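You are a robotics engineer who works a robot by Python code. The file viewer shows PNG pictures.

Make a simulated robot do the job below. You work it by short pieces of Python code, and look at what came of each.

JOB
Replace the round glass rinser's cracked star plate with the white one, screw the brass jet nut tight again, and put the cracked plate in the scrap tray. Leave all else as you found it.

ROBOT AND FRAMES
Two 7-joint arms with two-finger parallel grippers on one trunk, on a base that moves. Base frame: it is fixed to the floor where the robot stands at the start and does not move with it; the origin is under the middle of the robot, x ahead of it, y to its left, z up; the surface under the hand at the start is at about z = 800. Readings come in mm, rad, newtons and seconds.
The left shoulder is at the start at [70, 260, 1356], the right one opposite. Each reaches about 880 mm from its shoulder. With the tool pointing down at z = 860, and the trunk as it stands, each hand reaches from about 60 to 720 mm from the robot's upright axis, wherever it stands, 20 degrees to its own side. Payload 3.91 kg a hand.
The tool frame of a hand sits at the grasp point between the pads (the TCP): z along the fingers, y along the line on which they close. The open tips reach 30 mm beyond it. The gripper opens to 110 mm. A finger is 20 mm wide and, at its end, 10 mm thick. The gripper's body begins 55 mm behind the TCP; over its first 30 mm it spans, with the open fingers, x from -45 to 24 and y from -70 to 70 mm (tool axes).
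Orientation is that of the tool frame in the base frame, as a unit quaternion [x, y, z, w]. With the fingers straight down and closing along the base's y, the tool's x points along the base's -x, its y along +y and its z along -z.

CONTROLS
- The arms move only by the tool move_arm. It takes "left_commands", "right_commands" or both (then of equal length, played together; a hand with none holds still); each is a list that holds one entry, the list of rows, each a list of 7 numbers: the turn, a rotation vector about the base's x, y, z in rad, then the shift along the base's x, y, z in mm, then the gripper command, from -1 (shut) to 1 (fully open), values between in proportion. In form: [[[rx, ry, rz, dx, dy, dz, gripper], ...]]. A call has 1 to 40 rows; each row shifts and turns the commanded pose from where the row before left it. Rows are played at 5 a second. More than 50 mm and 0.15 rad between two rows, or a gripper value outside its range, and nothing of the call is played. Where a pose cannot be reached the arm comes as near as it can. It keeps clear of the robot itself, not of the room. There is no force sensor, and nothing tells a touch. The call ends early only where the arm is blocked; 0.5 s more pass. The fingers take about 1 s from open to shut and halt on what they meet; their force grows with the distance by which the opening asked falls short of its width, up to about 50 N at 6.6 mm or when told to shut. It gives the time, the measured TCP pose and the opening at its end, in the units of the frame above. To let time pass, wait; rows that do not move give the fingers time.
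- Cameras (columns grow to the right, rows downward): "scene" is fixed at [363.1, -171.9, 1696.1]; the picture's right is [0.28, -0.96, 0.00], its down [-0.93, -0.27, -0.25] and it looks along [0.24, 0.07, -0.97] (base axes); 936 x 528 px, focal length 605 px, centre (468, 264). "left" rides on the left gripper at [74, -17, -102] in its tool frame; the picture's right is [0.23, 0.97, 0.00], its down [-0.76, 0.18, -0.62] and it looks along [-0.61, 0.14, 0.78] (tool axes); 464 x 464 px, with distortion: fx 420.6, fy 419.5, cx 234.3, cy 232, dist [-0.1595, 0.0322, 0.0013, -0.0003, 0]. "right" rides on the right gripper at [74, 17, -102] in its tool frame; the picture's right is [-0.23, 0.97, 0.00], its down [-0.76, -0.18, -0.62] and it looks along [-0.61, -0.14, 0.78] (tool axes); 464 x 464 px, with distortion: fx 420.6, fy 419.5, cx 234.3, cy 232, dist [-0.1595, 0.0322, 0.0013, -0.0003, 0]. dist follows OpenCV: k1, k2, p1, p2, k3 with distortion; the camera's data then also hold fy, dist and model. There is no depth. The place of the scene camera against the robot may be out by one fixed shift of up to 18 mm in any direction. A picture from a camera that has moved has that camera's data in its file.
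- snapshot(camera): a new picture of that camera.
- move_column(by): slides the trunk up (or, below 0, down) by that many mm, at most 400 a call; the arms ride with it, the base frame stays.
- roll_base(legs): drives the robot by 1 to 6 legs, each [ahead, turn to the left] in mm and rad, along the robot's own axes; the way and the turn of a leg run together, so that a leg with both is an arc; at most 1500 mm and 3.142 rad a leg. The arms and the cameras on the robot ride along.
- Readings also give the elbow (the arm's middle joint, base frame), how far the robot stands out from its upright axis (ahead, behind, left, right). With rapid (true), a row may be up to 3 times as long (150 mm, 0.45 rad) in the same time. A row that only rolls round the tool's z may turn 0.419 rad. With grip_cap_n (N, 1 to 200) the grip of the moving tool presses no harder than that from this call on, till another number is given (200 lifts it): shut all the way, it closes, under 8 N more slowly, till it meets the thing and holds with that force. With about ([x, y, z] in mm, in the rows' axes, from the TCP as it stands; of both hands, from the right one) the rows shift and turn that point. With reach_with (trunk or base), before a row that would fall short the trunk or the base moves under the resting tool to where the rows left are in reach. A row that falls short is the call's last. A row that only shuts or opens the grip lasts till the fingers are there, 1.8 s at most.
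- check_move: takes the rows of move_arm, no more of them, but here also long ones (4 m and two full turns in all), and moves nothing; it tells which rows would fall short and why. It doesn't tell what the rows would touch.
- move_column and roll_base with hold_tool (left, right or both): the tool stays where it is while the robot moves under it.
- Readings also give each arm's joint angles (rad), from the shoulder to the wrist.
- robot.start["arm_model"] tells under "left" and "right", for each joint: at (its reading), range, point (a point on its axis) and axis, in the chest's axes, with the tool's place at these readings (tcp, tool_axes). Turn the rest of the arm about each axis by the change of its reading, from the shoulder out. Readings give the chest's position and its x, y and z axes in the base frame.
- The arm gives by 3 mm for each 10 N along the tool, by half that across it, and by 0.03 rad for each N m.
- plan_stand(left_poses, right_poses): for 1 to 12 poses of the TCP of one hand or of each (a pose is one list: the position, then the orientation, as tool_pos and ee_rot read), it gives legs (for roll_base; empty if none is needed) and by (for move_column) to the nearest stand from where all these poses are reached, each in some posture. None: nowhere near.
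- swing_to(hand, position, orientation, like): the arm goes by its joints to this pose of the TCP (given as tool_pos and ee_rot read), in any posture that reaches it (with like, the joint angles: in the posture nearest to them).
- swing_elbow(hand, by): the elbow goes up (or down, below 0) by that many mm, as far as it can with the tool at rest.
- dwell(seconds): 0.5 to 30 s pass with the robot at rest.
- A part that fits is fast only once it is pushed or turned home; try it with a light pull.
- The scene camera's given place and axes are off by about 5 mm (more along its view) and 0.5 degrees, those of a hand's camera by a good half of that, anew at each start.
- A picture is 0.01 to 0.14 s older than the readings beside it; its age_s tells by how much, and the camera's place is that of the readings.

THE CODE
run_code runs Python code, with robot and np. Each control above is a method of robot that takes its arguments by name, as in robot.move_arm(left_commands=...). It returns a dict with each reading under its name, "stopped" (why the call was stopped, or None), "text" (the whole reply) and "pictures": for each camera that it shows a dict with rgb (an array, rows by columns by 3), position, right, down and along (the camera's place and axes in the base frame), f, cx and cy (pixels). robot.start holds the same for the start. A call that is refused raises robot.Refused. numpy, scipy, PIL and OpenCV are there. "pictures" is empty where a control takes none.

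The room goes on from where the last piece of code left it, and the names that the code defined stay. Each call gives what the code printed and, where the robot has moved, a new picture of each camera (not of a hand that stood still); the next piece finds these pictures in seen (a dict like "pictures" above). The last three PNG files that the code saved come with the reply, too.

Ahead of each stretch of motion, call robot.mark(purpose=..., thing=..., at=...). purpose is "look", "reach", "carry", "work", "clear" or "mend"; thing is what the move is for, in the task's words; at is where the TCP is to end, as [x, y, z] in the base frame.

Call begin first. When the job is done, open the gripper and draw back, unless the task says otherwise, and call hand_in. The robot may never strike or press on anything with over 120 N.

Request:
begin()

```text
The code runs in /workdir/runs/start0.
clock: 0.0
left_tool_pos: [632.2, 28.5, 1034.3]
left_ee_rot: [0.0, 1.0, 0.0, 0.0]
left_gripper_width: 109.8
left_joint angles: [0.834, -0.291, -0.278, 1.087, 0.044, -1.958, 0.36]
left_elbow: [357.1, 143.6, 1135.3]
right_tool_pos: [412.1, -328.5, 1070.8]
right_ee_rot: [0.0, 1.0, 0.0, 0.0]
right_gripper_width: 110.2
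right_joint angles: [1.627, 0.92, -1.728, 2.217, -1.459, -0.04, 2.862]
right_elbow: [325.6, -544.1, 1366.5]
trunk travel left (down, up): [-866.0, 74.0]
robot x, y, heading: [-0.1, 1.3, 0.0]
stands out: [682.0, 284.0, 331.0, 613.0]
chest position: [1.3, -0.4, 1356.3]
chest axes: [[1.0, 0.0, -0.0002], [0.0, 1.0, 0.0002], [0.0002, -0.0002, 1.0]]
at 0 s; pictures: scene, right, left
```

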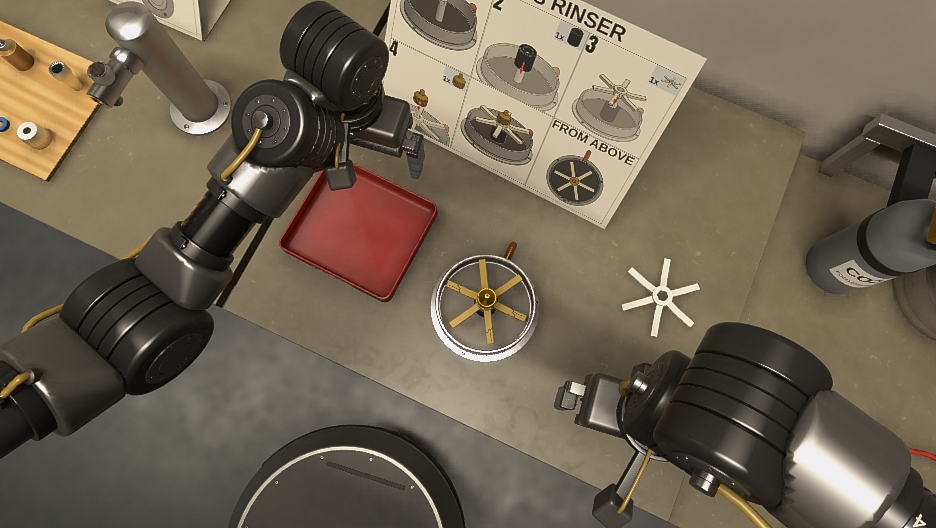

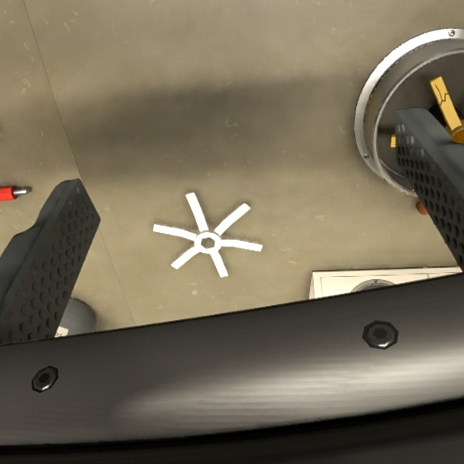

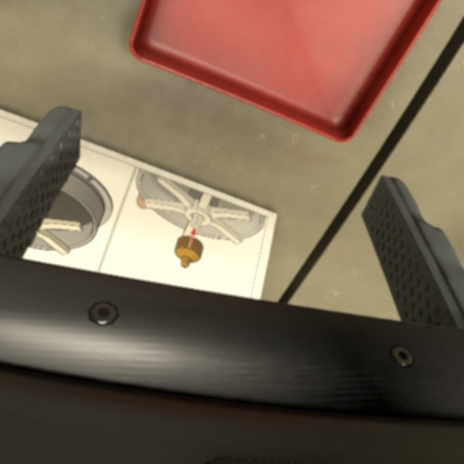

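```python
from PIL import Image
import cv2, json
st=robot.start
print(st.keys())
for k,p in st['pictures'].items():
    print(k,{a:(b if a!='rgb' else b.shape) for a,b in p.items()})
def crop(p,box,s,name):
    im=Image.fromarray(p['rgb'] if isinstance(p,dict) else p).crop(box)
    im=im.resize((int(im.width*s),int(im.height*s)),Image.LANCZOS); im.save(name)
P0=st['pictures']
crop(P0['scene'],(380,0,720,240),4,'card.png')
crop(P0['scene'],(415,225,555,375),7,'rinser.png')
crop(P0['scene'],(605,240,720,350),7,'white.png')
print(st['arm_model'])
```

```text
dict_keys(['stopped', 'text', 'clock', 'left_tool_pos', 'left_ee_rot', 'left_gripper_width', 'left_joint angles', 'left_elbow', 'right_tool_pos', 'right_ee_rot', 'right_gripper_width', 'right_joint angles', 'right_elbow', 'trunk travel left (down, up)', 'robot x, y, heading', 'stands out', 'chest position', 'chest axes', 'pictures', 'arm_model'])
scene {'position': array([ 363.1, -171.9, 1696.1]), 'right': array([ 0.2786, -0.9604,  0.    ]), 'down': array([-0.9287, -0.2694, -0.2547]), 'along': array([ 0.2446,  0.071 , -0.967 ]), 'f': 604.9, 'cx': 468.0, 'cy': 264.0, 'age_s': 0.102, 'rgb': (528, 936, 3)}
right {'position': array([ 339. , -312.7, 1173.2]), 'right': array([ 2.289e-01,  9.734e-01, -6.000e-04]), 'down': array([ 0.7612, -0.1786,  0.6233]), 'along': array([ 0.6067, -0.1433, -0.7819]), 'f': 420.6, 'cx': 234.3, 'cy': 232.0, 'fy': 419.5, 'dist': array([-0.1595,  0.0322,  0.0013, -0.0003,  0.    ]), 'model': 'radial', 'age_s': 0.031, 'rgb': (464, 464, 3)}
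left {'position': array([ 558. ,   12.2, 1137.3]), 'right': array([-2.264e-01,  9.741e-01,  8.000e-04]), 'down': array([0.7614, 0.1765, 0.6238]), 'along': array([ 0.6075,  0.1418, -0.7816]), 'f': 420.6, 'cx': 234.3, 'cy': 232.0, 'fy': 419.5, 'dist': array([-0.1595,  0.0322,  0.0013, -0.0003,  0.    ]), 'model': 'radial', 'age_s': 0.044, 'rgb': (464, 464, 3)}
{'left': {'at': [0.83357, -0.29182, -0.27698, 1.08717, 0.04346, -1.95878, 0.35901], 'range': [[-1.15192, 2.96706], [-0.40143, 2.56563], [-2.56563, 2.56563], [0.03491, 2.51327], [-1.46608, 1.46608], [-2.00713, 2.00713], [-3.00197, 3.00197]], 'point': [[69.7, 188.1, 0.0], [69.7, 260.4, 0.0], [150.2, 227.7, -73.0], [356.3, 143.4, -219.8], [564.7, 54.4, -160.7], [631.9, 29.2, -131.4], [631.9, 29.2, -186.4]], 'axis': [[0.0, -1.0, 0.0002], [0.6721, 0.0001, 0.7404], [-0.7091, 0.2878, 0.6436], [-0.3887, -0.9212, -0.0163], [-0.3543, 0.1331, 0.9256], [-0.3514, -0.9362, 0.0002], [-0.0002, 0.0003, 1.0]], 'slides': [False, False, False, False, False, False, False], 'tcp': [631.9, 29.2, -321.4], 'tool_axes': [[-1.0, 0.0, -0.0002], [0.0, 1.0, -0.0003], [0.0002, -0.0003, -1.0]]}, 'right': {'at': [1.6263, 0.92049, -1.72875, 2.21692, -1.45997, -0.04067, 2.86286], 'range': [[-1.15192, 2.96706], [-0.40143, 2.56563], [-2.56563, 2.56563], [0.03491, 2.51327], [-1.46608, 1.46608], [-2.00713, 2.00713], [-3.00197, 3.00197]], 'point': [[69.7, -187.5, 0.1], [69.7, -259.9, 0.1], [138.4, -350.2, 4.0], [323.1, -542.5, 9.5], [415.4, -329.1, -17.6], [412.4, -328.2, -95.0], [412.3, -328.2, -150.0]], 'axis': [[0.0, -1.0, 0.0002], [0.0557, -0.0002, -0.9984], [0.6044, -0.7959, 0.0339], [0.0699, 0.0954, 0.993], [0.9604, -0.2755, -0.0412], [0.2757, 0.9612, -0.0003], [-0.0006, -0.0002, -1.0]], 'slides': [False, False, False, False, False, False, False], 'tcp':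 [412.2, -328.3, -285.0], 'tool_axes': [[-1.0, 0.0005, 0.0006], [0.0005, 1.0, -0.0002], [-0.0006, -0.0002, -1.0]]}}
at 0 s; pictures: card.png, rinser.png, white.png
```

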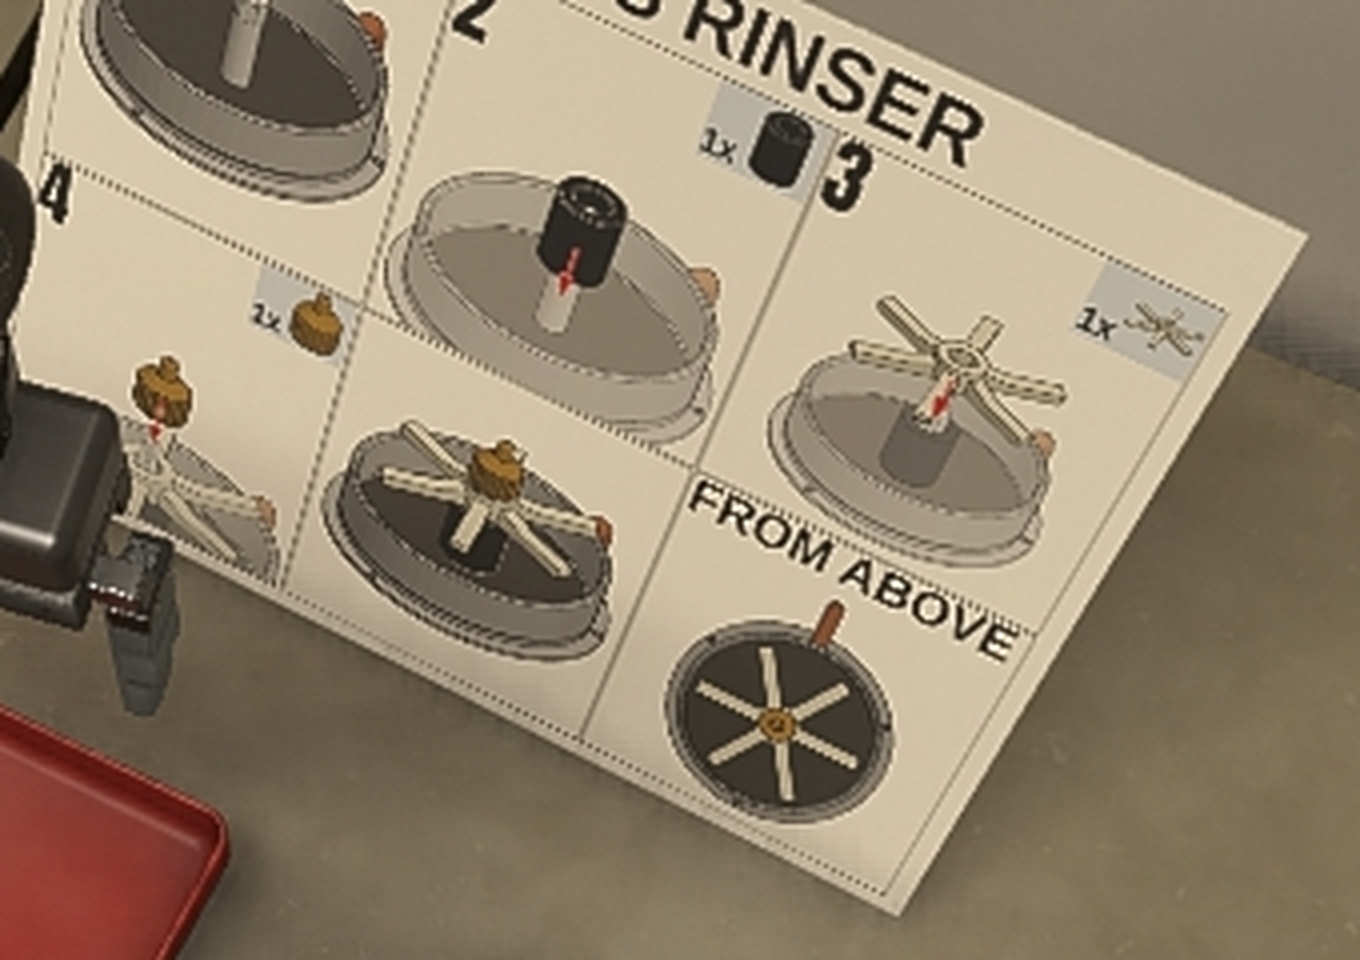

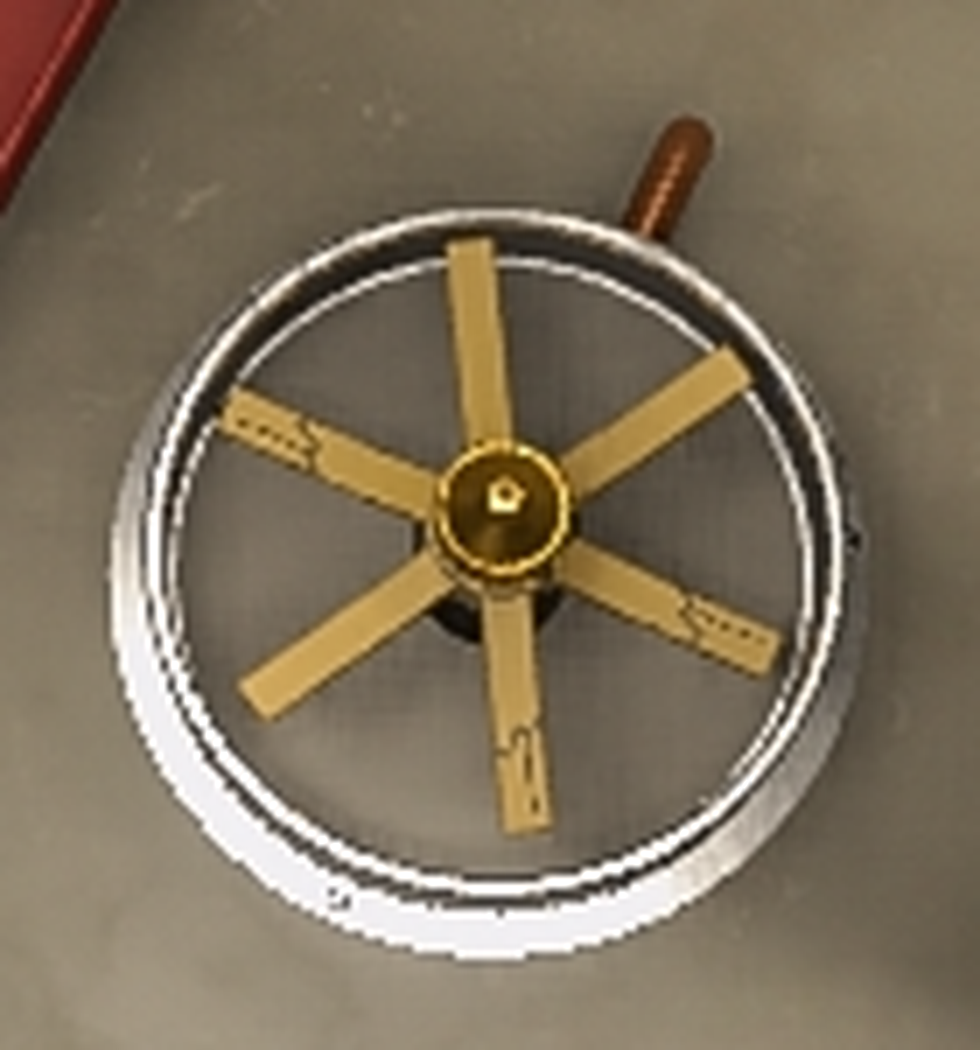

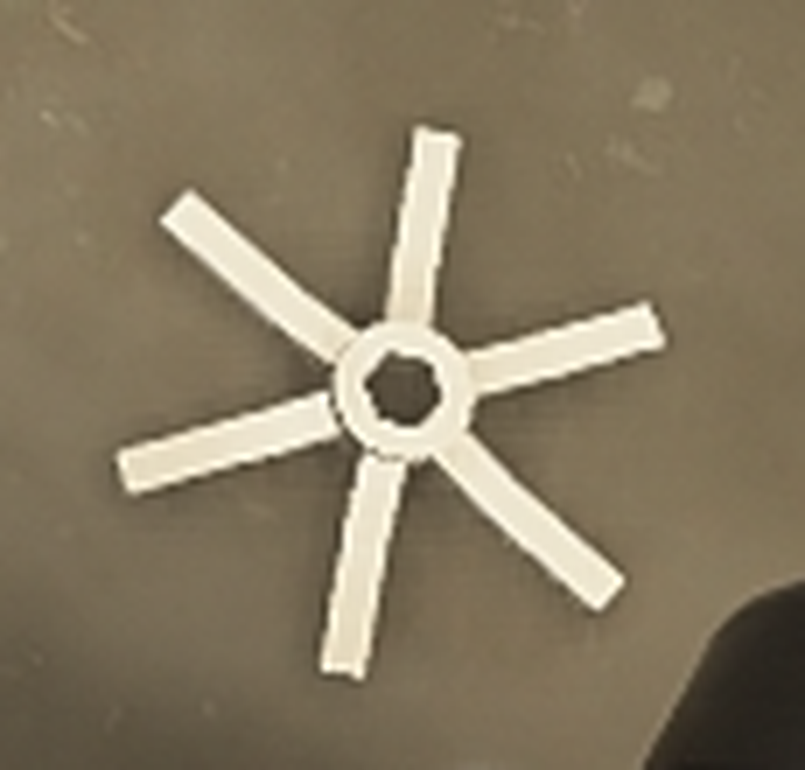

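```python
def ray(p,u,v):
    if 'dist' in p:
        K=np.array([[p['f'],0,p['cx']],[0,p['fy'],p['cy']],[0,0,1.]])
        x,y=cv2.undistortPointsIter(np.array([[[u,v]]],float),K,np.array(p['dist'],float),None,None,(cv2.TERM_CRITERIA_COUNT|cv2.TERM_CRITERIA_EPS,50,1e-9))[0,0]
    else:
        x,y=(u-p['cx'])/p['f'],(v-p['cy'])/p['f']
    d=x*np.array(p['right'])+y*np.array(p['down'])+np.array(p['along'])
    return np.array(p['position'],float),d/np.linalg.norm(d)
def atz(p,u,v,z):
    o,d=ray(p,u,v); return o+d*(z-o[2])/d[2]
def proj(p,X):
    X=np.atleast_2d(np.array(X,float))-np.array(p['position'])
    x=X@np.array(p['right'])/(X@np.array(p['along'])); y=X@np.array(p['down'])/(X@np.array(p['along']))
    if 'dist' in p:
        k1,k2,p1,p2,k3=p['dist']; r2=x*x+y*y; s=1+k1*r2+k2*r2*r2+k3*r2**3
        x,y=x*s+2*p1*x*y+p2*(r2+2*x*x), y*s+p1*(r2+2*y*y)+2*p2*x*y
        return np.stack([p['cx']+p['f']*x,p['cy']+p['fy']*y],1)
    return np.stack([p['cx']+p['f']*x,p['cy']+p['f']*y],1)
def tri(obs):
    A=np.zeros((3,3));b=np.zeros(3)
    for p,u,v in obs:
        o,d=ray(p,u,v);M=np.eye(3)-np.outer(d,d);A+=M;b+=M@o
    X=np.linalg.solve(A,b)
    return X,[np.round(proj(p,X)[0]-[u,v],1) for p,u,v in obs]
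print(tri([(P0['scene'],662.3,295.3),(P0['right'],208,242.5)]))
crop(P0['right'],(140,180,280,290),8,'w2.png')
crop(P0['right'],(344,15,464,225),5,'r2.png')
crop(P0['left'],(0,100,300,310),4,'l2.png')
for nm,(u,v),z in [('nut',(487,297),870),('rinser',(485,309),800),('white',(662,295),805),('tray',(358,232),810),('trayc',(279,244),820),('trayc',(386,302),820),('trayc',(438,208),820),('card',(604,228),800),('card',(420,138),800),('edge',(240,314),800),('edge',(560,485),800)]:
    print(nm,atz(P0['scene'],u,v,z).round(1))
```

```text
(array([ 618.48535718, -402.28480375,  821.75369398]), [array([4.1, 1. ]), array([ 5.1, -1.6])])
nut [ 533.8 -149.9  870. ]
rinser [ 529.7 -150.1  800. ]
white [ 623.5 -400.   805. ]
tray [589.   69.6 810. ]
trayc [535.2 175.4 820. ]
trayc [495.4  -7.7 820. ]
trayc [657.3 -38.6 820. ]
card [ 704.4 -293.2  800. ]
card [770.9  27.5 800. ]
edge [420.1 200.6 800. ]
edge [ 318.9 -318.6  800. ]
at 0 s; pictures: w2.png, r2.png, l2.png
```

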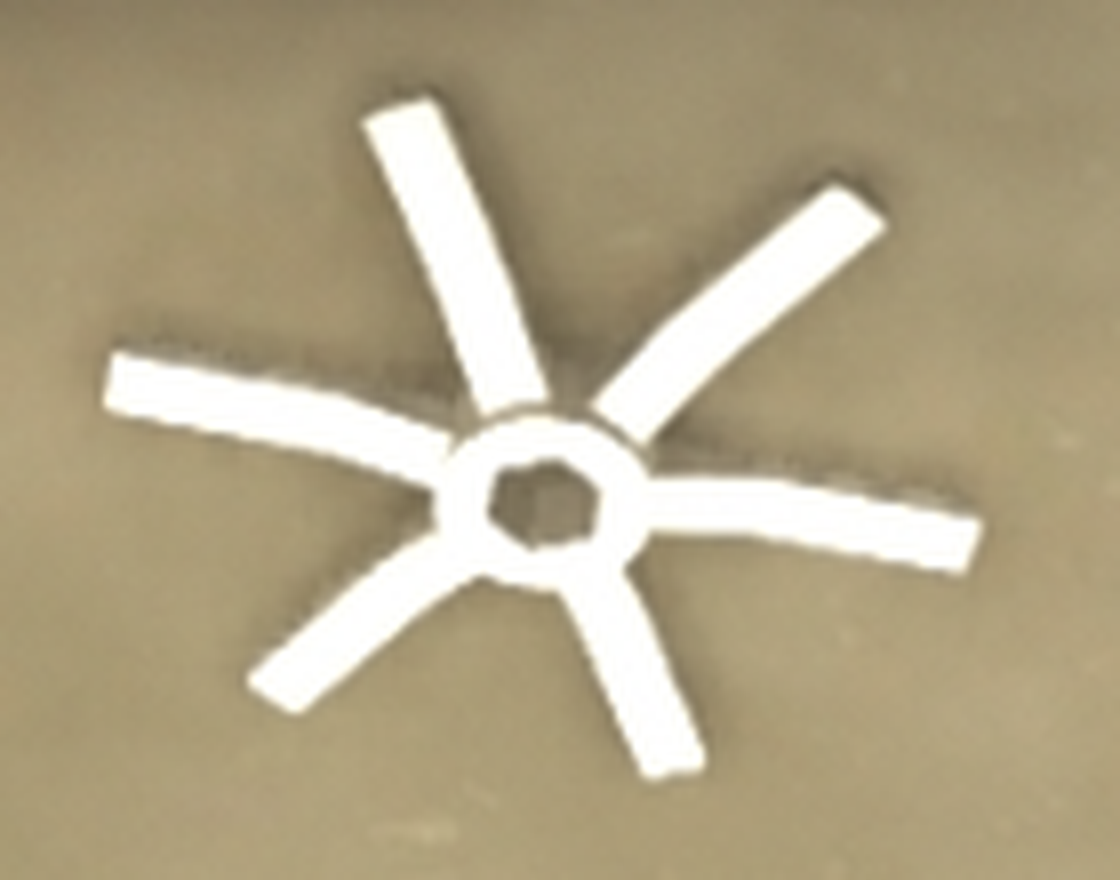

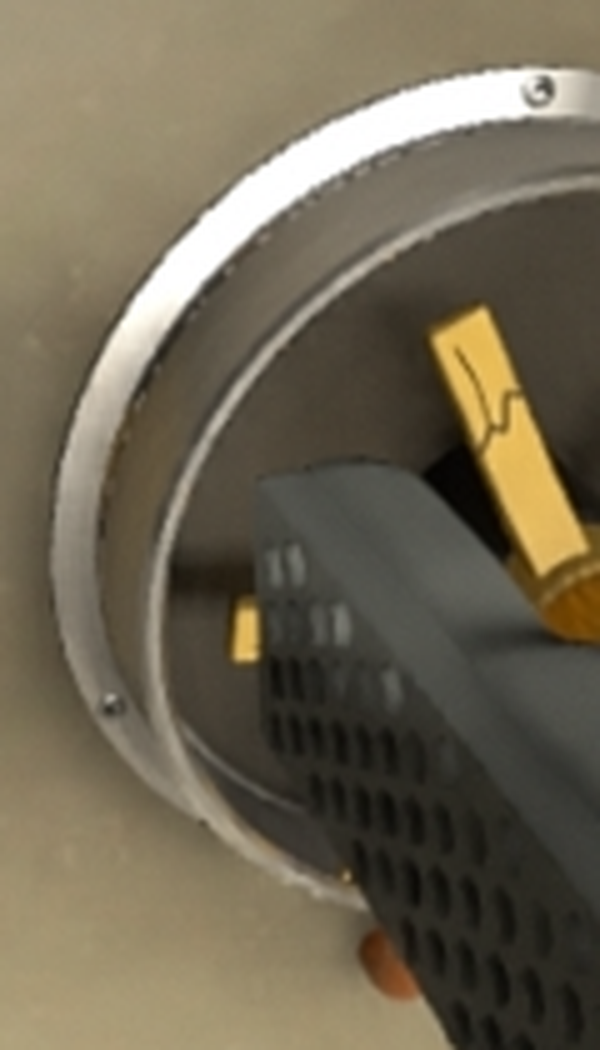

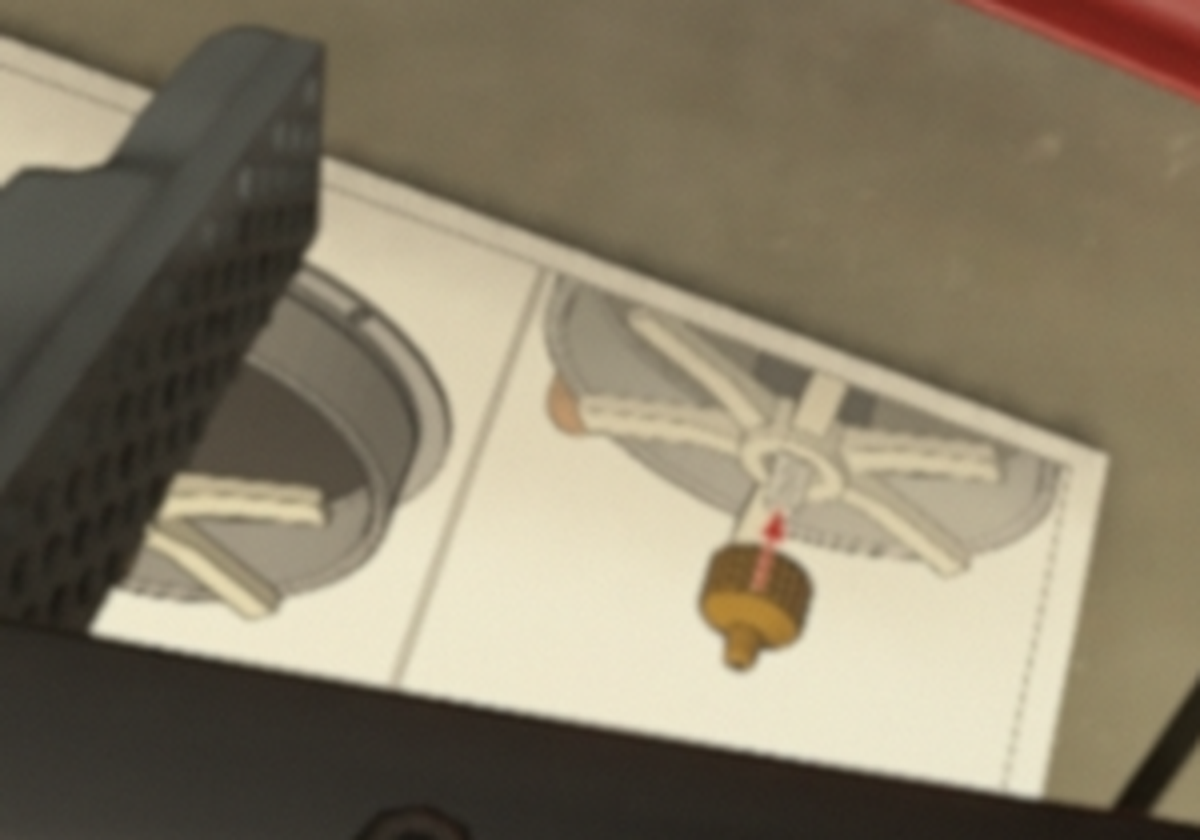

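```python
from scipy.spatial.transform import Rotation as Rot
AM=st['arm_model']
def fk(side,q,chest=np.array([1.3,-0.4,1356.3])):
    m=AM[side]; R=np.eye(3); t=np.zeros(3); pts=[]
    for i in range(7):
        a=np.array(m['axis'][i]);a/=np.linalg.norm(a);p=np.array(m['point'][i])
        pts.append(R@p+t+chest)
        Ri=Rot.from_rotvec(a*(q[i]-m['at'][i])).as_matrix()
        t=R@(p-Ri@p)+t; R=R@Ri
    return R@np.array(m['tcp'])+t+chest, R@np.array(m['tool_axes']).T, np.array(pts)
def Rdown(yaw):
    return Rot.from_euler('z',yaw)*Rot.from_quat([0,1,0,0])
def q_(yaw): return list(Rdown(yaw).as_quat())
r=robot.check_move(left_commands=[[[0,0,0,530-632.2,-150-28.5,960-1034.3,0],[0,0,0,0,0,-80,0],[0,0,-2.5,0,0,0,0],[0,0,2.5,0,0,0,0],[0,0,2.5,0,0,0,0]]])
print(r['text'])
r=robot.check_move(right_commands=[[[0,0,0,530-412,-150+328.5,960-1070.8,0],[0,0,0,0,0,-90,0],[0,0,0,0,0,90,0],[0,0,0,50,220,0,0],[0,0,0,0,0,-110,0],[0,0,0,0,0,110,0],[0,0,0,40,-470,0,0],[0,0,0,0,0,-130,0]]])
print(r['text'])
print(robot.plan_stand(left_poses=[[530,-150,880]+q_(0),[530,-150,960]+q_(0)],right_poses=[[530,-150,870]+q_(0),[580,70,850]+q_(0),[620,-400,830]+q_(0)])['text'])
```

```text
left hand would fall short: row 1, 2, 3, 4, 5 (row 1: the arm would meet the robot's body; short by 201.0 mm and 0.0 rad; no clear posture reaches the last pose from here; it does with the base 100.0 mm ahead and 0.0 to the left and the trunk moved by -150.0; it does with the tool turned by [-0.157, -0.209, 0.0] rad about the base axes; with reach_with the robot looks for a place from which the rows are in reach)
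right hand would fall short: row 4, 5, 6, 7 (row 4: the arm would meet the other arm; short by 121.0 mm and 0.0 rad; another posture of the arm reaches the last pose; with reach_with the robot looks for a place from which the rows are in reach)
legs: None
by: None
at 0 s; pictures: scene
```

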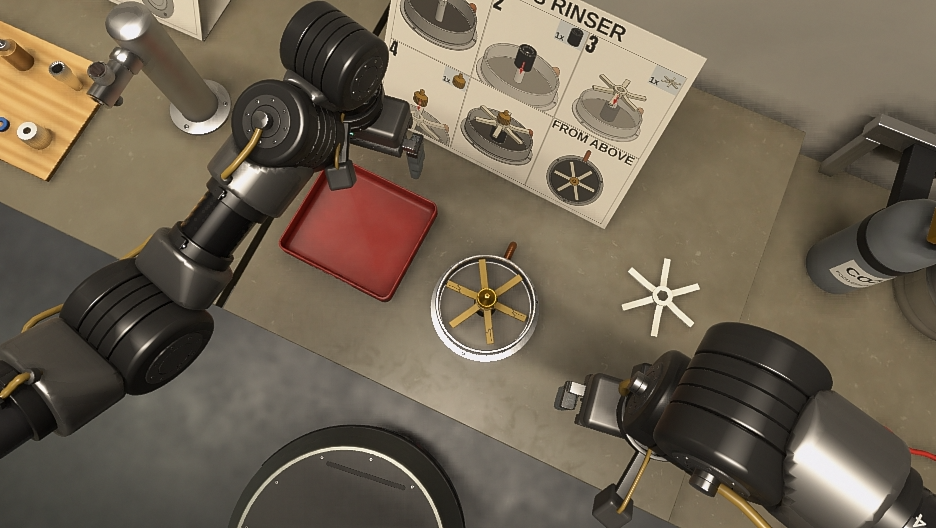

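```python
from scipy.optimize import least_squares
def ik_margin(side,pos,R,q0=None,chest=np.array([1.3,-0.4,1356.3]),n=6):
    m=AM[side]; rg=np.array(m['range']); best=None
    rs=np.random.RandomState(0)
    for k in range(n):
        q=np.array(q0 if (k==0 and q0 is not None) else [1.0,0.2,-0.5,1.3,0,-1.3,0])+ (0 if k==0 else rs.randn(7)*0.6)
        q=np.clip(q,rg[:,0]+.01,rg[:,1]-.01)
        def f(q):
            p,Rq,_=fk(side,q,chest)
            mg=np.minimum(q-rg[:,0],rg[:,1]-q)[:6]
            return np.r_[(p-pos),300*(Rq[:,2]-R[:,2]),3*np.maximum(0,0.4-mg)]
        s=least_squares(f,q,bounds=(rg[:,0],rg[:,1]),max_nfev=60)
        e=np.linalg.norm(s.fun[:6]); mg=np.minimum(s.x-rg[:,0],rg[:,1]-s.x)[:6].min()
        sc=(e>1)*(-e)+mg
        if best is None or sc>best[0]: best=(sc,e,mg,s.x)
    return best
def to_robot(X,bx,by,th,dz):
    c,s=np.cos(th),np.sin(th); d=np.array(X,float)-[bx,by,dz]
    return np.array([c*d[0]+s*d[1],-s*d[0]+c*d[1],d[2]])
Rd=Rdown(0).as_matrix()
T={'Lnut':('left',[530,-150,890]),'Lup':('left',[530,-150,960]),'Rpl':('right',[530,-150,880]),'Rtray':('right',[570,50,850]),'Rtrayup':('right',[570,50,920]),'Rwhite':('right',[620,-400,830]),'Rwup':('right',[620,-400,920])}
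for stand in [(0,0,-0.2,-150),(0,0,-0.2,-250),(40,-8,-0.2,-150),(40,-8,-0.2,-250),(0,0,-0.28,-200)]:
    print(stand)
    for k,(sd,X) in T.items():
        b=ik_margin(sd,to_robot(X,*stand),Rd,n=3)
        print('  ',k,to_robot(X,*stand).round(),round(b[1],1),round(b[2],2),b[3].round(2))
for L,Rr in [([[530,-150,890]+q_(0),[530,-150,960]+q_(0)],None),(None,[[530,-150,880]+q_(0),[570,50,850]+q_(0),[620,-400,830]+q_(0)]),([[530,-150,890]+q_(0)],[[620,-400,830]+q_(0)])]:
    kw={}
    if L: kw['left_poses']=L
    if Rr: kw['right_poses']=Rr
    print(robot.plan_stand(**kw)['text'])
```

```text
(0, 0, -0.2, -150)
   Lnut [ 549.  -42. 1040.] 22.3 0.0 [ 0.68 -0.38 -0.43  1.27  0.   -2.01  0.93]
   Lup [ 549.  -42. 1110.] 62.5 0.0 [ 0.8  -0.4  -0.44  1.22  0.12 -2.01 -3.  ]
   Rpl [ 549.  -42. 1030.] 40.6 0.0 [ 0.59 -0.25 -0.35  1.44 -0.   -2.01  1.44]
   Rtray [ 549.  162. 1000.] 60.5 0.0 [ 0.69 -0.4  -0.83  1.19  0.64 -1.94 -2.68]
   Rtrayup [ 549.  162. 1070.] 63.4 0.0 [ 0.77 -0.4  -0.84  1.24  0.66 -2.01 -2.71]
   Rwhite [ 687. -269.  980.] 0.1 0.33 [ 1.    0.08  0.15  0.62 -1.   -1.68  1.47]
   Rwup [ 687. -269. 1070.] 0.7 0.0 [ 0.94  0.01  0.01  1.07 -0.   -2.01 -2.88]
(0, 0, -0.2, -250)
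   Lnut [ 549.  -42. 1140.] 79.1 0.0 [ 0.86 -0.4  -0.46  1.19  0.21 -2.01 -3.  ]
   Lup [ 549.  -42. 1210.] 115.7 0.0 [ 0.99 -0.4  -0.48  1.13  0.34 -2.01  2.34]
   Rpl [ 549.  -42. 1130.] 101.4 0.0 [ 0.74 -0.3  -0.31  1.39 -0.   -2.01  2.31]
   Rtray [ 549.  162. 1100.] 72.9 0.0 [ 0.79 -0.4  -0.82  1.27  0.63 -2.01 -2.73]
   Rtrayup [ 549.  162. 1170.] 104.4 0.0 [ 0.86 -0.4  -0.8   1.31  0.6  -2.01  2.99]
   Rwhite [ 687. -269. 1080.] 0.8 0.0 [ 1.23  0.05  0.48  0.43 -1.47 -2.01 -3.  ]
   Rwup [ 687. -269. 1170.] 6.9 0.0 [ 1.54  0.13  0.17  0.03 -1.47 -1.74 -3.  ]
(40, -8, -0.2, -150)
   Lnut [ 508.  -42. 1040.] 43.8 0.0 [ 0.57 -0.36 -0.5   1.42 -0.   -2.01  1.5 ]
   Lup [ 508.  -42. 1110.] 86.4 0.0 [ 0.67 -0.4  -0.47  1.38  0.01 -2.01  0.98]
   Rpl [ 508.  -42. 1030.] 59.4 0.0 [ 0.47 -0.22 -0.41  1.61 -0.   -2.01  1.89]
   Rtray [ 508.  162. 1000.] 42.7 0.0 [ 0.68 -0.4  -0.94  1.23  0.77 -2.01 -2.45]
   Rtrayup [ 508.  162. 1070.] 58.3 0.0 [ 0.7  -0.4  -0.88  1.32  0.6  -2.01  3.  ]
   Rwhite [ 646. -269.  980.] 0.0 0.09 [ 0.72  0.01  0.01  1.2  -0.   -1.92  1.44]
   Rwup [ 646. -269. 1070.] 32.6 0.0 [ 0.84  0.01  0.01  1.21 -0.   -2.01  2.25]
(40, -8, -0.2, -250)
   Lnut [ 508.  -42. 1140.] 103.6 0.0 [ 0.72 -0.4  -0.49  1.37  0.09 -2.01  0.97]
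   Lup [ 508.  -42. 1210.] 142.0 0.0 [ 0.84 -0.4  -0.52  1.35  0.23 -2.01 -3.  ]
   Rpl [ 508.  -42. 1130.] 123.2 0.0 [ 0.57 -0.27 -0.38  1.63 -0.   -2.01  2.06]
   Rtray [ 508.  162. 1100.] 72.9 0.0 [ 0.72 -0.4  -0.87  1.35  0.58 -2.01  3.  ]
   Rtrayup [ 508.  162. 1170.] 111.2 0.0 [ 0.79 -0.4  -0.85  1.41  0.56 -2.01  2.97]
   Rwhite [ 646. -269. 1080.] 36.8 0.0 [ 1.24 -0.04 -0.46  0.35  1.47 -2.01  0.04]
   Rwup [ 646. -269. 1170.] 80.8 0.0 [ 1.12  0.01  0.    0.92  0.01 -2.01  1.58]
(0, 0, -0.28, -200)
   Lnut [ 551.    2. 1090.] 66.0 0.0 [ 0.72 -0.34 -0.36  1.33 -0.   -2.01 -3.  ]
   Lup [ 551.    2. 1160.] 103.6 0.0 [ 0.89 -0.4  -0.3   1.17  0.   -2.01  1.03]
   Rpl [ 551.    2. 1080.] 58.5 0.0 [ 0.71 -0.34 -0.37  1.32  0.   -2.01 -0.22]
   Rtray [ 534.  206. 1050.] 88.5 0.0 [ 0.73 -0.4  -0.95  1.29  0.74 -2.01  2.92]
   Rtrayup [ 534.  206. 1120.] 105.2 0.0 [ 0.78 -0.4  -0.92  1.35  0.68 -2.01 -2.71]
   Rwhite [ 706. -213. 1030.] 0.0 0.38 [ 1.18  0.02  0.06  0.42 -1.05 -1.62  2.25]
   Rwup [ 706. -213. 1120.] 0.0 0.17 [ 1.37 -0.16 -0.25  0.27  1.29 -1.79  0.22]
legs: [[150.0, 0.0]]
by: -100.0
legs: [[0.0, 0.262]]
by: -200.0
legs: [[150.0, 0.0]]
by: -100.0
at 0 s; pictures: scene
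```

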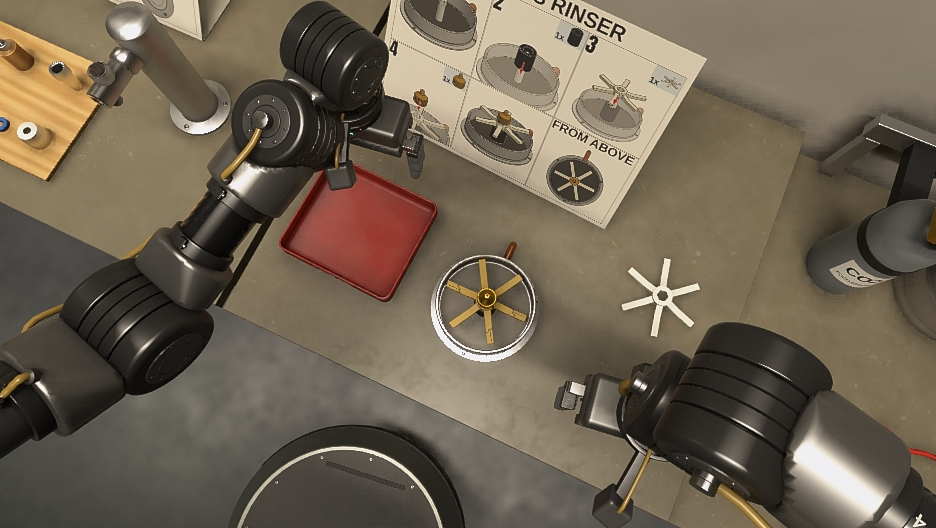

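```python
def ikfam(side,pos,seed,R=Rd,chest=np.array([1.3,-0.4,1356.3])):
    rg=np.array(AM[side]['range'])
    def f(q6):
        q=np.r_[q6,0]
        p,Rq,_=fk(side,q,chest)
        mg=np.minimum(q-rg[:,0],rg[:,1]-q)[:6]
        return np.r_[(p-pos),300*(Rq[:,2]-R[:,2]),3*np.maximum(0,0.4-mg)]
    s=least_squares(f,np.array(seed[:6],float),bounds=(rg[:6,0],rg[:6,1]),max_nfev=40)
    e=np.linalg.norm(s.fun[:6]); mg=np.minimum(s.x-rg[:6,0],rg[:6,1]-s.x).min()
    return e,mg,s.x
seeds=[[0.8,-0.1,-0.5,1.1,0.3,-1.7],[1.5,0.3,-1.6,1.3,1.2,-1.5],[1.6,0.9,-1.7,2.0,-1.4,-0.04],[1.2,0.0,-1.3,1.2,1.0,-1.2],[1.2,0.0,-1.3,1.2,-1.0,-1.2]]
import time;t0=time.time()
for stand in [(0,0,0,0),(0,0,-0.2,0),(0,0,-0.2,60),(60,-12,-0.2,0),(60,0,-0.1,0),(60,0,-0.1,-50)]:
    print(stand)
    for k,(sd,X) in T.items():
        rs=[ikfam(sd,to_robot(X,*stand),s) for s in seeds]
        b=max(rs,key=lambda r:(r[0]>1)*(-r[0])+r[1])
        print('  ',k,to_robot(X,*stand).round(),round(b[0],1),round(b[1],2),b[2].round(2))
print(time.time()-t0)
```

```text
(0, 0, 0, 0)
   Lnut [ 530. -150.  890.] 30.8 0.0 [ 0.84 -0.4  -0.64  0.6  -1.   -1.29]
   Lup [ 530. -150.  960.] 29.8 0.0 [ 1.3  -0.4  -1.58  0.68 -1.37 -0.23]
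   Rpl [ 530. -150.  880.] 0.0 0.4 [ 1.35  0.26 -1.99  1.36 -1.07 -0.11]
   Rtray [570.  50. 850.] 0.0 0.08 [ 0.84 -0.32 -0.5   0.49 -0.69 -1.3 ]
   Rtrayup [570.  50. 920.] 0.1 0.09 [ 0.99 -0.31 -0.53  0.47 -1.24 -1.27]
   Rwhite [ 620. -400.  830.] 0.0 0.54 [ 0.67  0.13  0.2   0.79  0.17 -1.47]
   Rwup [ 620. -400.  920.] 0.0 0.38 [ 1.4   0.52 -1.99  0.88 -1.08  0.2 ]
(0, 0, -0.2, 0)
   Lnut [549. -42. 890.] 0.0 0.12 [ 1.19 -0.28 -1.6   0.56 -1.3  -0.26]
   Lup [549. -42. 960.] 0.1 0.18 [ 1.44 -0.22 -1.92  0.94 -1.24  0.08]
   Rpl [549. -42. 880.] 0.0 0.35 [ 1.34 -0.05 -2.02  1.04 -1.08  0.01]
   Rtray [549. 162. 850.] 47.2 0.0 [ 0.77 -0.4  -0.65  0.58 -0.69 -1.25]
   Rtrayup [549. 162. 920.] 45.7 0.0 [ 0.94 -0.4  -0.68  0.56 -1.14 -1.19]
   Rwhite [ 687. -269.  830.] 9.9 0.15 [ 0.99  0.01  0.01  0.18 -0.   -1.15]
   Rwup [ 687. -269.  920.] 0.0 0.41 [ 0.86  0.02  0.03  0.74 -0.16 -1.6 ]
(0, 0, -0.2, 60)
   Lnut [549. -42. 830.] 0.0 0.12 [ 0.82 -0.28 -0.62  0.51 -0.87 -1.21]
   Lup [549. -42. 900.] 0.1 0.13 [ 1.22 -0.27 -1.64  0.62 -1.31 -0.22]
   Rpl [549. -42. 820.] 0.0 0.3 [ 1.16 -0.1  -1.9   0.75 -1.09 -0.08]
   Rtray [549. 162. 790.] 60.4 0.0 [ 0.72 -0.4  -0.7   0.5  -0.48 -1.14]
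   Rtrayup [549. 162. 860.] 46.0 0.0 [ 0.79 -0.4  -0.64  0.59 -0.73 -1.26]
   Rwhite [ 687. -269.  770.] 37.2 0.15 [ 0.91  0.01  0.01  0.18 -0.   -1.03]
   Rwup [ 687. -269.  860.] 0.0 0.32 [ 0.95  0.01  0.01  0.36 -0.   -1.31]
(60, -12, -0.2, 0)
   Lnut [488. -42. 890.] 0.0 0.21 [ 1.32 -0.19 -1.97  1.12 -1.15 -0.08]
   Lup [488. -42. 960.] 0.0 0.22 [ 1.53 -0.18 -2.04  1.33 -1.11  0.07]
   Rpl [488. -42. 880.] 0.0 0.4 [ 1.36  0.02 -2.04  1.36 -1.07 -0.12]
   Rtray [488. 162. 850.] 27.7 0.0 [ 0.69 -0.4  -0.71  0.7  -0.85 -1.32]
   Rtrayup [488. 162. 920.] 28.0 0.0 [ 1.13 -0.4  -1.43  0.71 -1.38 -0.49]
   Rwhite [ 626. -269.  830.] 0.0 0.41 [ 0.63  0.01  0.01  0.88  0.04 -1.51]
   Rwup [ 626. -269.  920.] 0.0 0.4 [ 1.43  0.33 -2.04  0.98 -1.07  0.17]
(60, 0, -0.1, 0)
   Lnut [ 483. -102.  890.] 0.0 0.04 [ 1.26 -0.37 -1.91  0.84 -1.21 -0.07]
   Lup [ 483. -102.  960.] 0.1 0.07 [ 1.44 -0.33 -1.92  1.07 -1.25  0.03]
   Rpl [ 483. -102.  880.] 0.0 0.4 [ 1.35  0.18 -2.02  1.5  -1.07 -0.18]
   Rtray [502. 101. 850.] 0.0 0.04 [ 0.81 -0.36 -0.72  0.56 -1.05 -1.22]
   Rtrayup [502. 101. 920.] 0.1 0.03 [ 1.33 -0.37 -1.92  0.83 -1.23  0.  ]
   Rwhite [ 597. -342.  830.] 0.0 0.45 [ 0.57  0.05  0.08  0.99  0.44 -1.56]
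   Rwup [ 597. -342.  920.] 0.0 0.4 [ 1.43  0.53 -2.    1.13 -1.07  0.09]
(60, 0, -0.1, -50)
   Lnut [ 483. -102.  940.] 0.1 0.07 [ 1.39 -0.34 -1.91  1.01 -1.24 -0.  ]
   Lup [ 483. -102. 1010.] 0.0 0.07 [ 1.64 -0.33 -2.03  1.23 -1.13  0.22]
   Rpl [ 483. -102.  930.] 0.0 0.4 [ 1.49  0.18 -2.07  1.63 -1.07 -0.11]
   Rtray [502. 101. 900.] 0.1 0.02 [ 1.23 -0.38 -1.77  0.69 -1.28 -0.15]
   Rtrayup [502. 101. 970.] 0.1 0.06 [ 1.45 -0.34 -1.9   0.98 -1.27  0.06]
   Rwhite [ 597. -342.  880.] 0.0 0.4 [ 1.31  0.5  -1.9   1.   -1.07  0.04]
   Rwup [ 597. -342.  970.] 0.0 0.4 [ 1.58  0.55 -2.1   1.26 -1.07  0.16]
5.173823833465576
at 0 s; pictures: none, as the robot has not moved
```

```python
def c2(u,v,x0,y0,s): return ((u)/s+x0-0.5,(v)/s+y0-0.5)
# white plate tips (outer end centres)
sc_t=[c2(u,v,605,240,7) for u,v in [(344,677),(612,597),(657,322),(438,130),(175,204),(123,474)]]
rr_t=[c2(u,v,140,180,8) for u,v in [(397,110),(108,382),(272,698),(676,772),(974,547),(862,205)]]
for a,b in zip(sc_t,rr_t):
    print(atz(P0['scene'],*a,804).round(1),atz(P0['right'],*b,804).round(1))
print('hub',atz(P0['scene'],*c2(403,389,605,240,7),812).round(1),atz(P0['right'],*c2(544,503,140,180,8),812).round(1))
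print('screw1',atz(P0['scene'],*c2(340,898,415,225,7),803).round(1),atz(P0['right'],*c2(538,90,344,15,5),803).round(1))
print('screw2',atz(P0['scene'],*c2(853,540,415,225,7),803).round(1),atz(P0['right'],*c2(112,707,344,15,5),803).round(1))
print('armtip',tri([(P0['scene'],*c2(527,830,415,225,7)),(P0['right'],*c2(458,318,344,15,5))]))
crop(P0['scene'],(265,150,450,310),6,'tray.png')
crop(P0['left'],(100,0,464,170),3,'trayl.png')
crop(P0['right'],(280,255,464,310),6,'cardr.png')
```

```text
[ 559.2 -400.8  804. ] [ 563.9 -414.6  804. ]
[ 591.8 -452.   804. ] [ 598.  -467.4  804. ]
[ 653.5 -450.   804. ] [ 661.1 -464.1  804. ]
[ 682.6 -396.1  804. ] [ 690.  -408.5  804. ]
[ 650.2 -344.5  804. ] [ 655.6 -355.4  804. ]
[ 588.8 -346.5  804. ] [ 592.8 -358.4  804. ]
hub [ 621.3 -398.3  812. ] [ 626.9 -411.6  812. ]
screw1 [ 457.4 -137.   803. ] [ 452.6 -146.2  803. ]
screw2 [ 561.5 -221.2  803. ] [ 561.1 -229.7  803. ]
armtip (array([ 479.33117374, -171.60718635,  831.72171615]), [array([ 0.7, -0.6]), array([ 0.7, -1.4])])
at 0 s; pictures: tray.png, trayl.png, cardr.png
```

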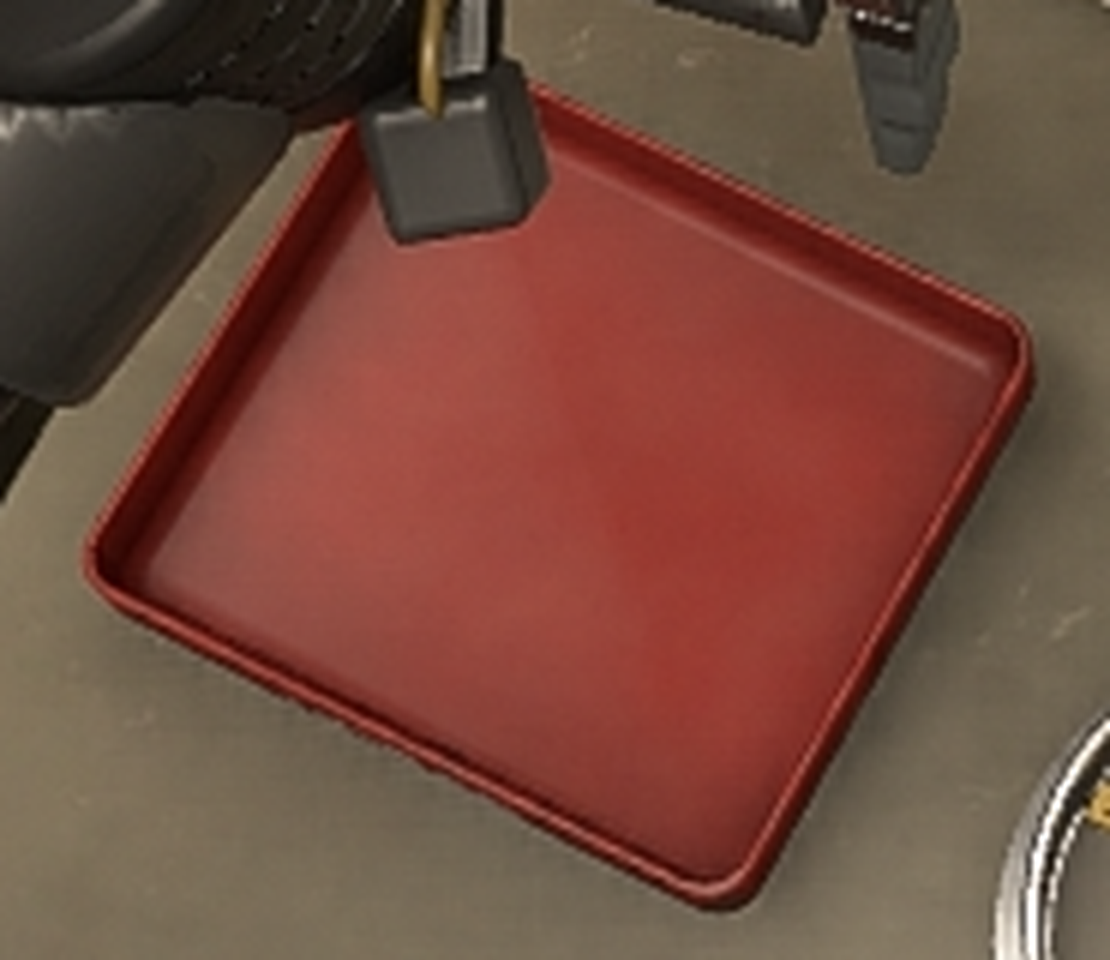

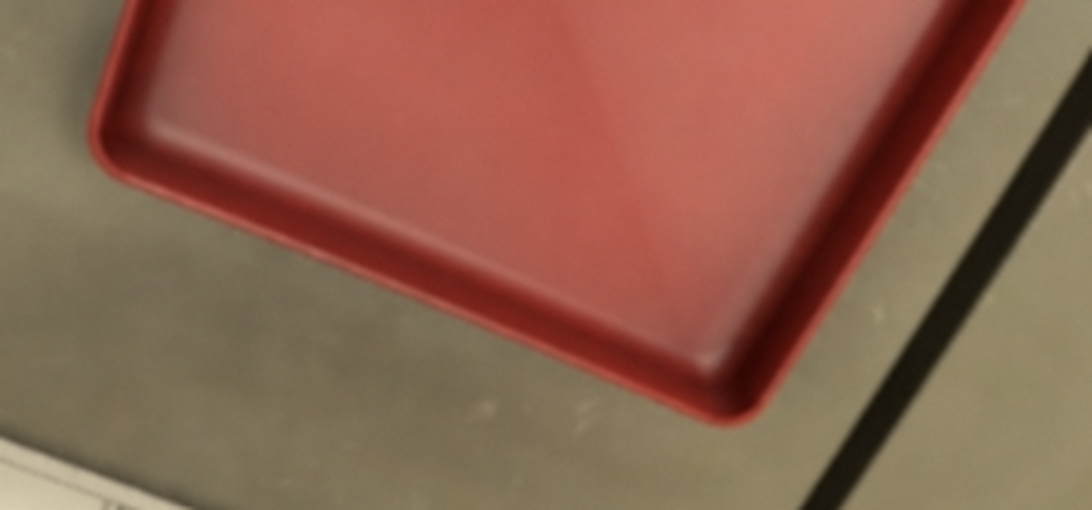

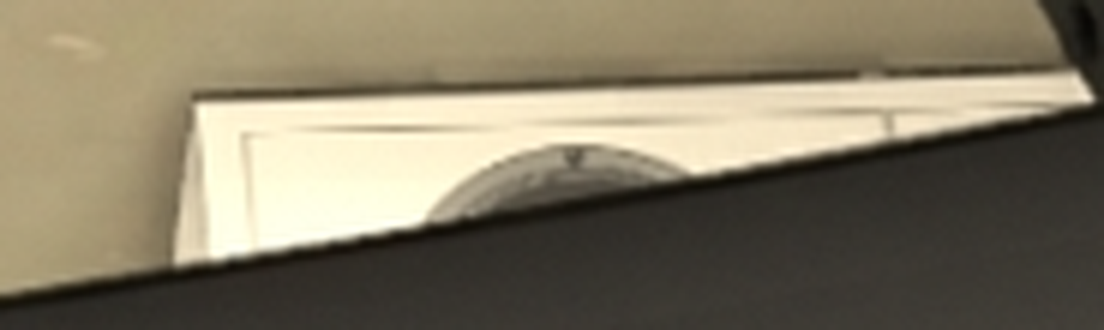

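```python
Lp=np.array(st['left_tool_pos']);Rp=np.array(st['right_tool_pos'])
for x in (550,510):
  for y in (0,-30,-60,-80,-100,-120):
    r=robot.check_move(left_commands=[[[0,0,0,x-Lp[0],y-Lp[1],950-Lp[2],0],[0,0,0,0,0,-65,0]]])
    ps=robot.plan_stand(left_poses=[[x,y,885]+q_(0),[x,y,930]+q_(0)])
    print(x,y,r['text'][:230].replace('\n',' '),'|',ps.get('legs'),ps.get('by'))
for x in (560,520):
  for y in (40,70,100,120,140):
    ps=robot.plan_stand(right_poses=[[x,y,845]+q_(0),[x,y,900]+q_(0)])
    print('R',x,y,ps.get('legs'),ps.get('by'))
print(atz(P0['scene'],350,425,300),atz(P0['scene'],465,520,300),atz(P0['scene'],231,520,300))
```

```text
550 0 left hand would fall short: row 1, 2 (row 1: the arm would meet the robot's body; short by 78.0 mm and 0.0 rad; another posture of the arm reaches the last pose; with reach_with the robot looks for a place from which the rows are  | [] -200.0
550 -30 left hand would fall short: row 1, 2 (row 1: the arm would meet the robot's body; short by 105.0 mm and 0.0 rad; another posture of the arm reaches the last pose; with reach_with the robot looks for a place from which the rows are | [[0.0, -0.785], [106.1, 0.0], [0.0, 0.785]] 0.0
550 -60 left hand would fall short: row 1, 2 (row 1: the arm would meet the robot's body; short by 123.0 mm and 0.0 rad; another posture of the arm reaches the last pose; with reach_with the robot looks for a place from which the rows are | [[0.0, -1.107], [167.7, 0.0], [0.0, 1.107]] 0.0
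550 -80 left hand would fall short: row 1, 2 (row 1: the arm would meet the robot's body; short by 140.0 mm and 0.0 rad; the last pose is in reach with the trunk moved by -50.0 mm; with reach_with the robot looks for a place from which th | [[0.0, -1.107], [167.7, 0.0], [0.0, 1.107]] 0.0
550 -100 left hand would fall short: row 1, 2 (row 1: the arm would meet the robot's body; short by 152.0 mm and 0.0 rad; the last pose is in reach with the trunk moved by -150.0 mm; with reach_with the robot looks for a place from which t | [[0.0, -1.107], [167.7, 0.0], [0.0, 1.107]] 0.0
550 -120 left hand would fall short: row 1, 2 (row 1: the arm would meet the robot's body; short by 172.0 mm and 0.0 rad; no clear posture reaches the last pose from here; it does with the base 100.0 mm ahead and 0.0 to the left; it does w | [[0.0, -1.107], [167.7, 0.0], [0.0, 1.107]] 0.0
510 0 left hand would fall short: row 1, 2 (row 1: the arm would meet the robot's body; short by 106.0 mm and 0.0 rad; another posture of the arm reaches the last pose; with reach_with the robot looks for a place from which the rows are | [] -100.0
510 -30 left hand would fall short: row 1, 2 (row 1: the arm would meet the robot's body; short by 127.0 mm and 0.0 rad; another posture of the arm reaches the last pose; with reach_with the robot looks for a place from which the rows are | [] -100.0
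510 -60 left hand would fall short: row 1, 2 (row 1: the arm would meet the robot's body; short by 150.0 mm and 0.0 rad; another posture of the arm reaches the last pose; with reach_with the robot looks for a place from which the rows are | [[0.0, -0.262]] 0.0
510 -80 left hand would fall short: row 1, 2 (row 1: the arm would meet the robot's body; short by 159.0 mm and 0.0 rad; another posture of the arm reaches the last pose; with reach_with the robot looks for a place from which the rows are | [[0.0, -1.571], [75.0, 0.0], [0.0, 1.571]] -100.0
510 -100 left hand would fall short: row 1, 2 (row 1: the arm would meet the robot's body; short by 176.0 mm and 0.0 rad; the last pose is in reach with the trunk moved by -50.0 mm; with reach_with the robot looks for a place from which th | [[0.0, -1.571], [75.0, 0.0], [0.0, 1.571]] -100.0
510 -120 left hand would fall short: row 1, 2 (row 1: the arm would meet the robot's body; short by 188.0 mm and 0.0 rad; the last pose is in reach with the trunk moved by -100.0 mm; with reach_with the robot looks for a place from which t | [[0.0, -0.262]] -100.0
R 560 40 [[0.0, 0.262]] -100.0
R 560 70 [[0.0, 0.464], [167.7, 0.0], [0.0, -0.464]] 0.0
R 560 100 [[0.0, 0.464], [167.7, 0.0], [0.0, -0.464]] 0.0
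R 560 120 [[0.0, 0.785], [106.1, 0.0], [0.0, -0.524]] 0.0
R 560 140 [[0.0, 1.25], [237.2, 0.0], [0.0, -1.25]] 0.0
R 520 40 [[0.0, 0.785], [106.1, 0.0], [0.0, -0.785]] 0.0
R 520 70 [[0.0, 0.785], [106.1, 0.0], [0.0, -0.785]] 0.0
R 520 100 [[0.0, 1.107], [167.7, 0.0], [0.0, -1.107]] 0.0
R 520 120 [[0.0, 1.107], [167.7, 0.0], [0.0, -1.107]] 0.0
R 520 140 [[0.0, 1.107], [167.7, 0.0], [0.0, -1.107]] 0.0
[286.29222958  79.91455778 300.        ] [ 168.49496616 -221.58454487  300.        ] [ 28.50219591 261.0035978  300.        ]
at 0 s; pictures: scene
```

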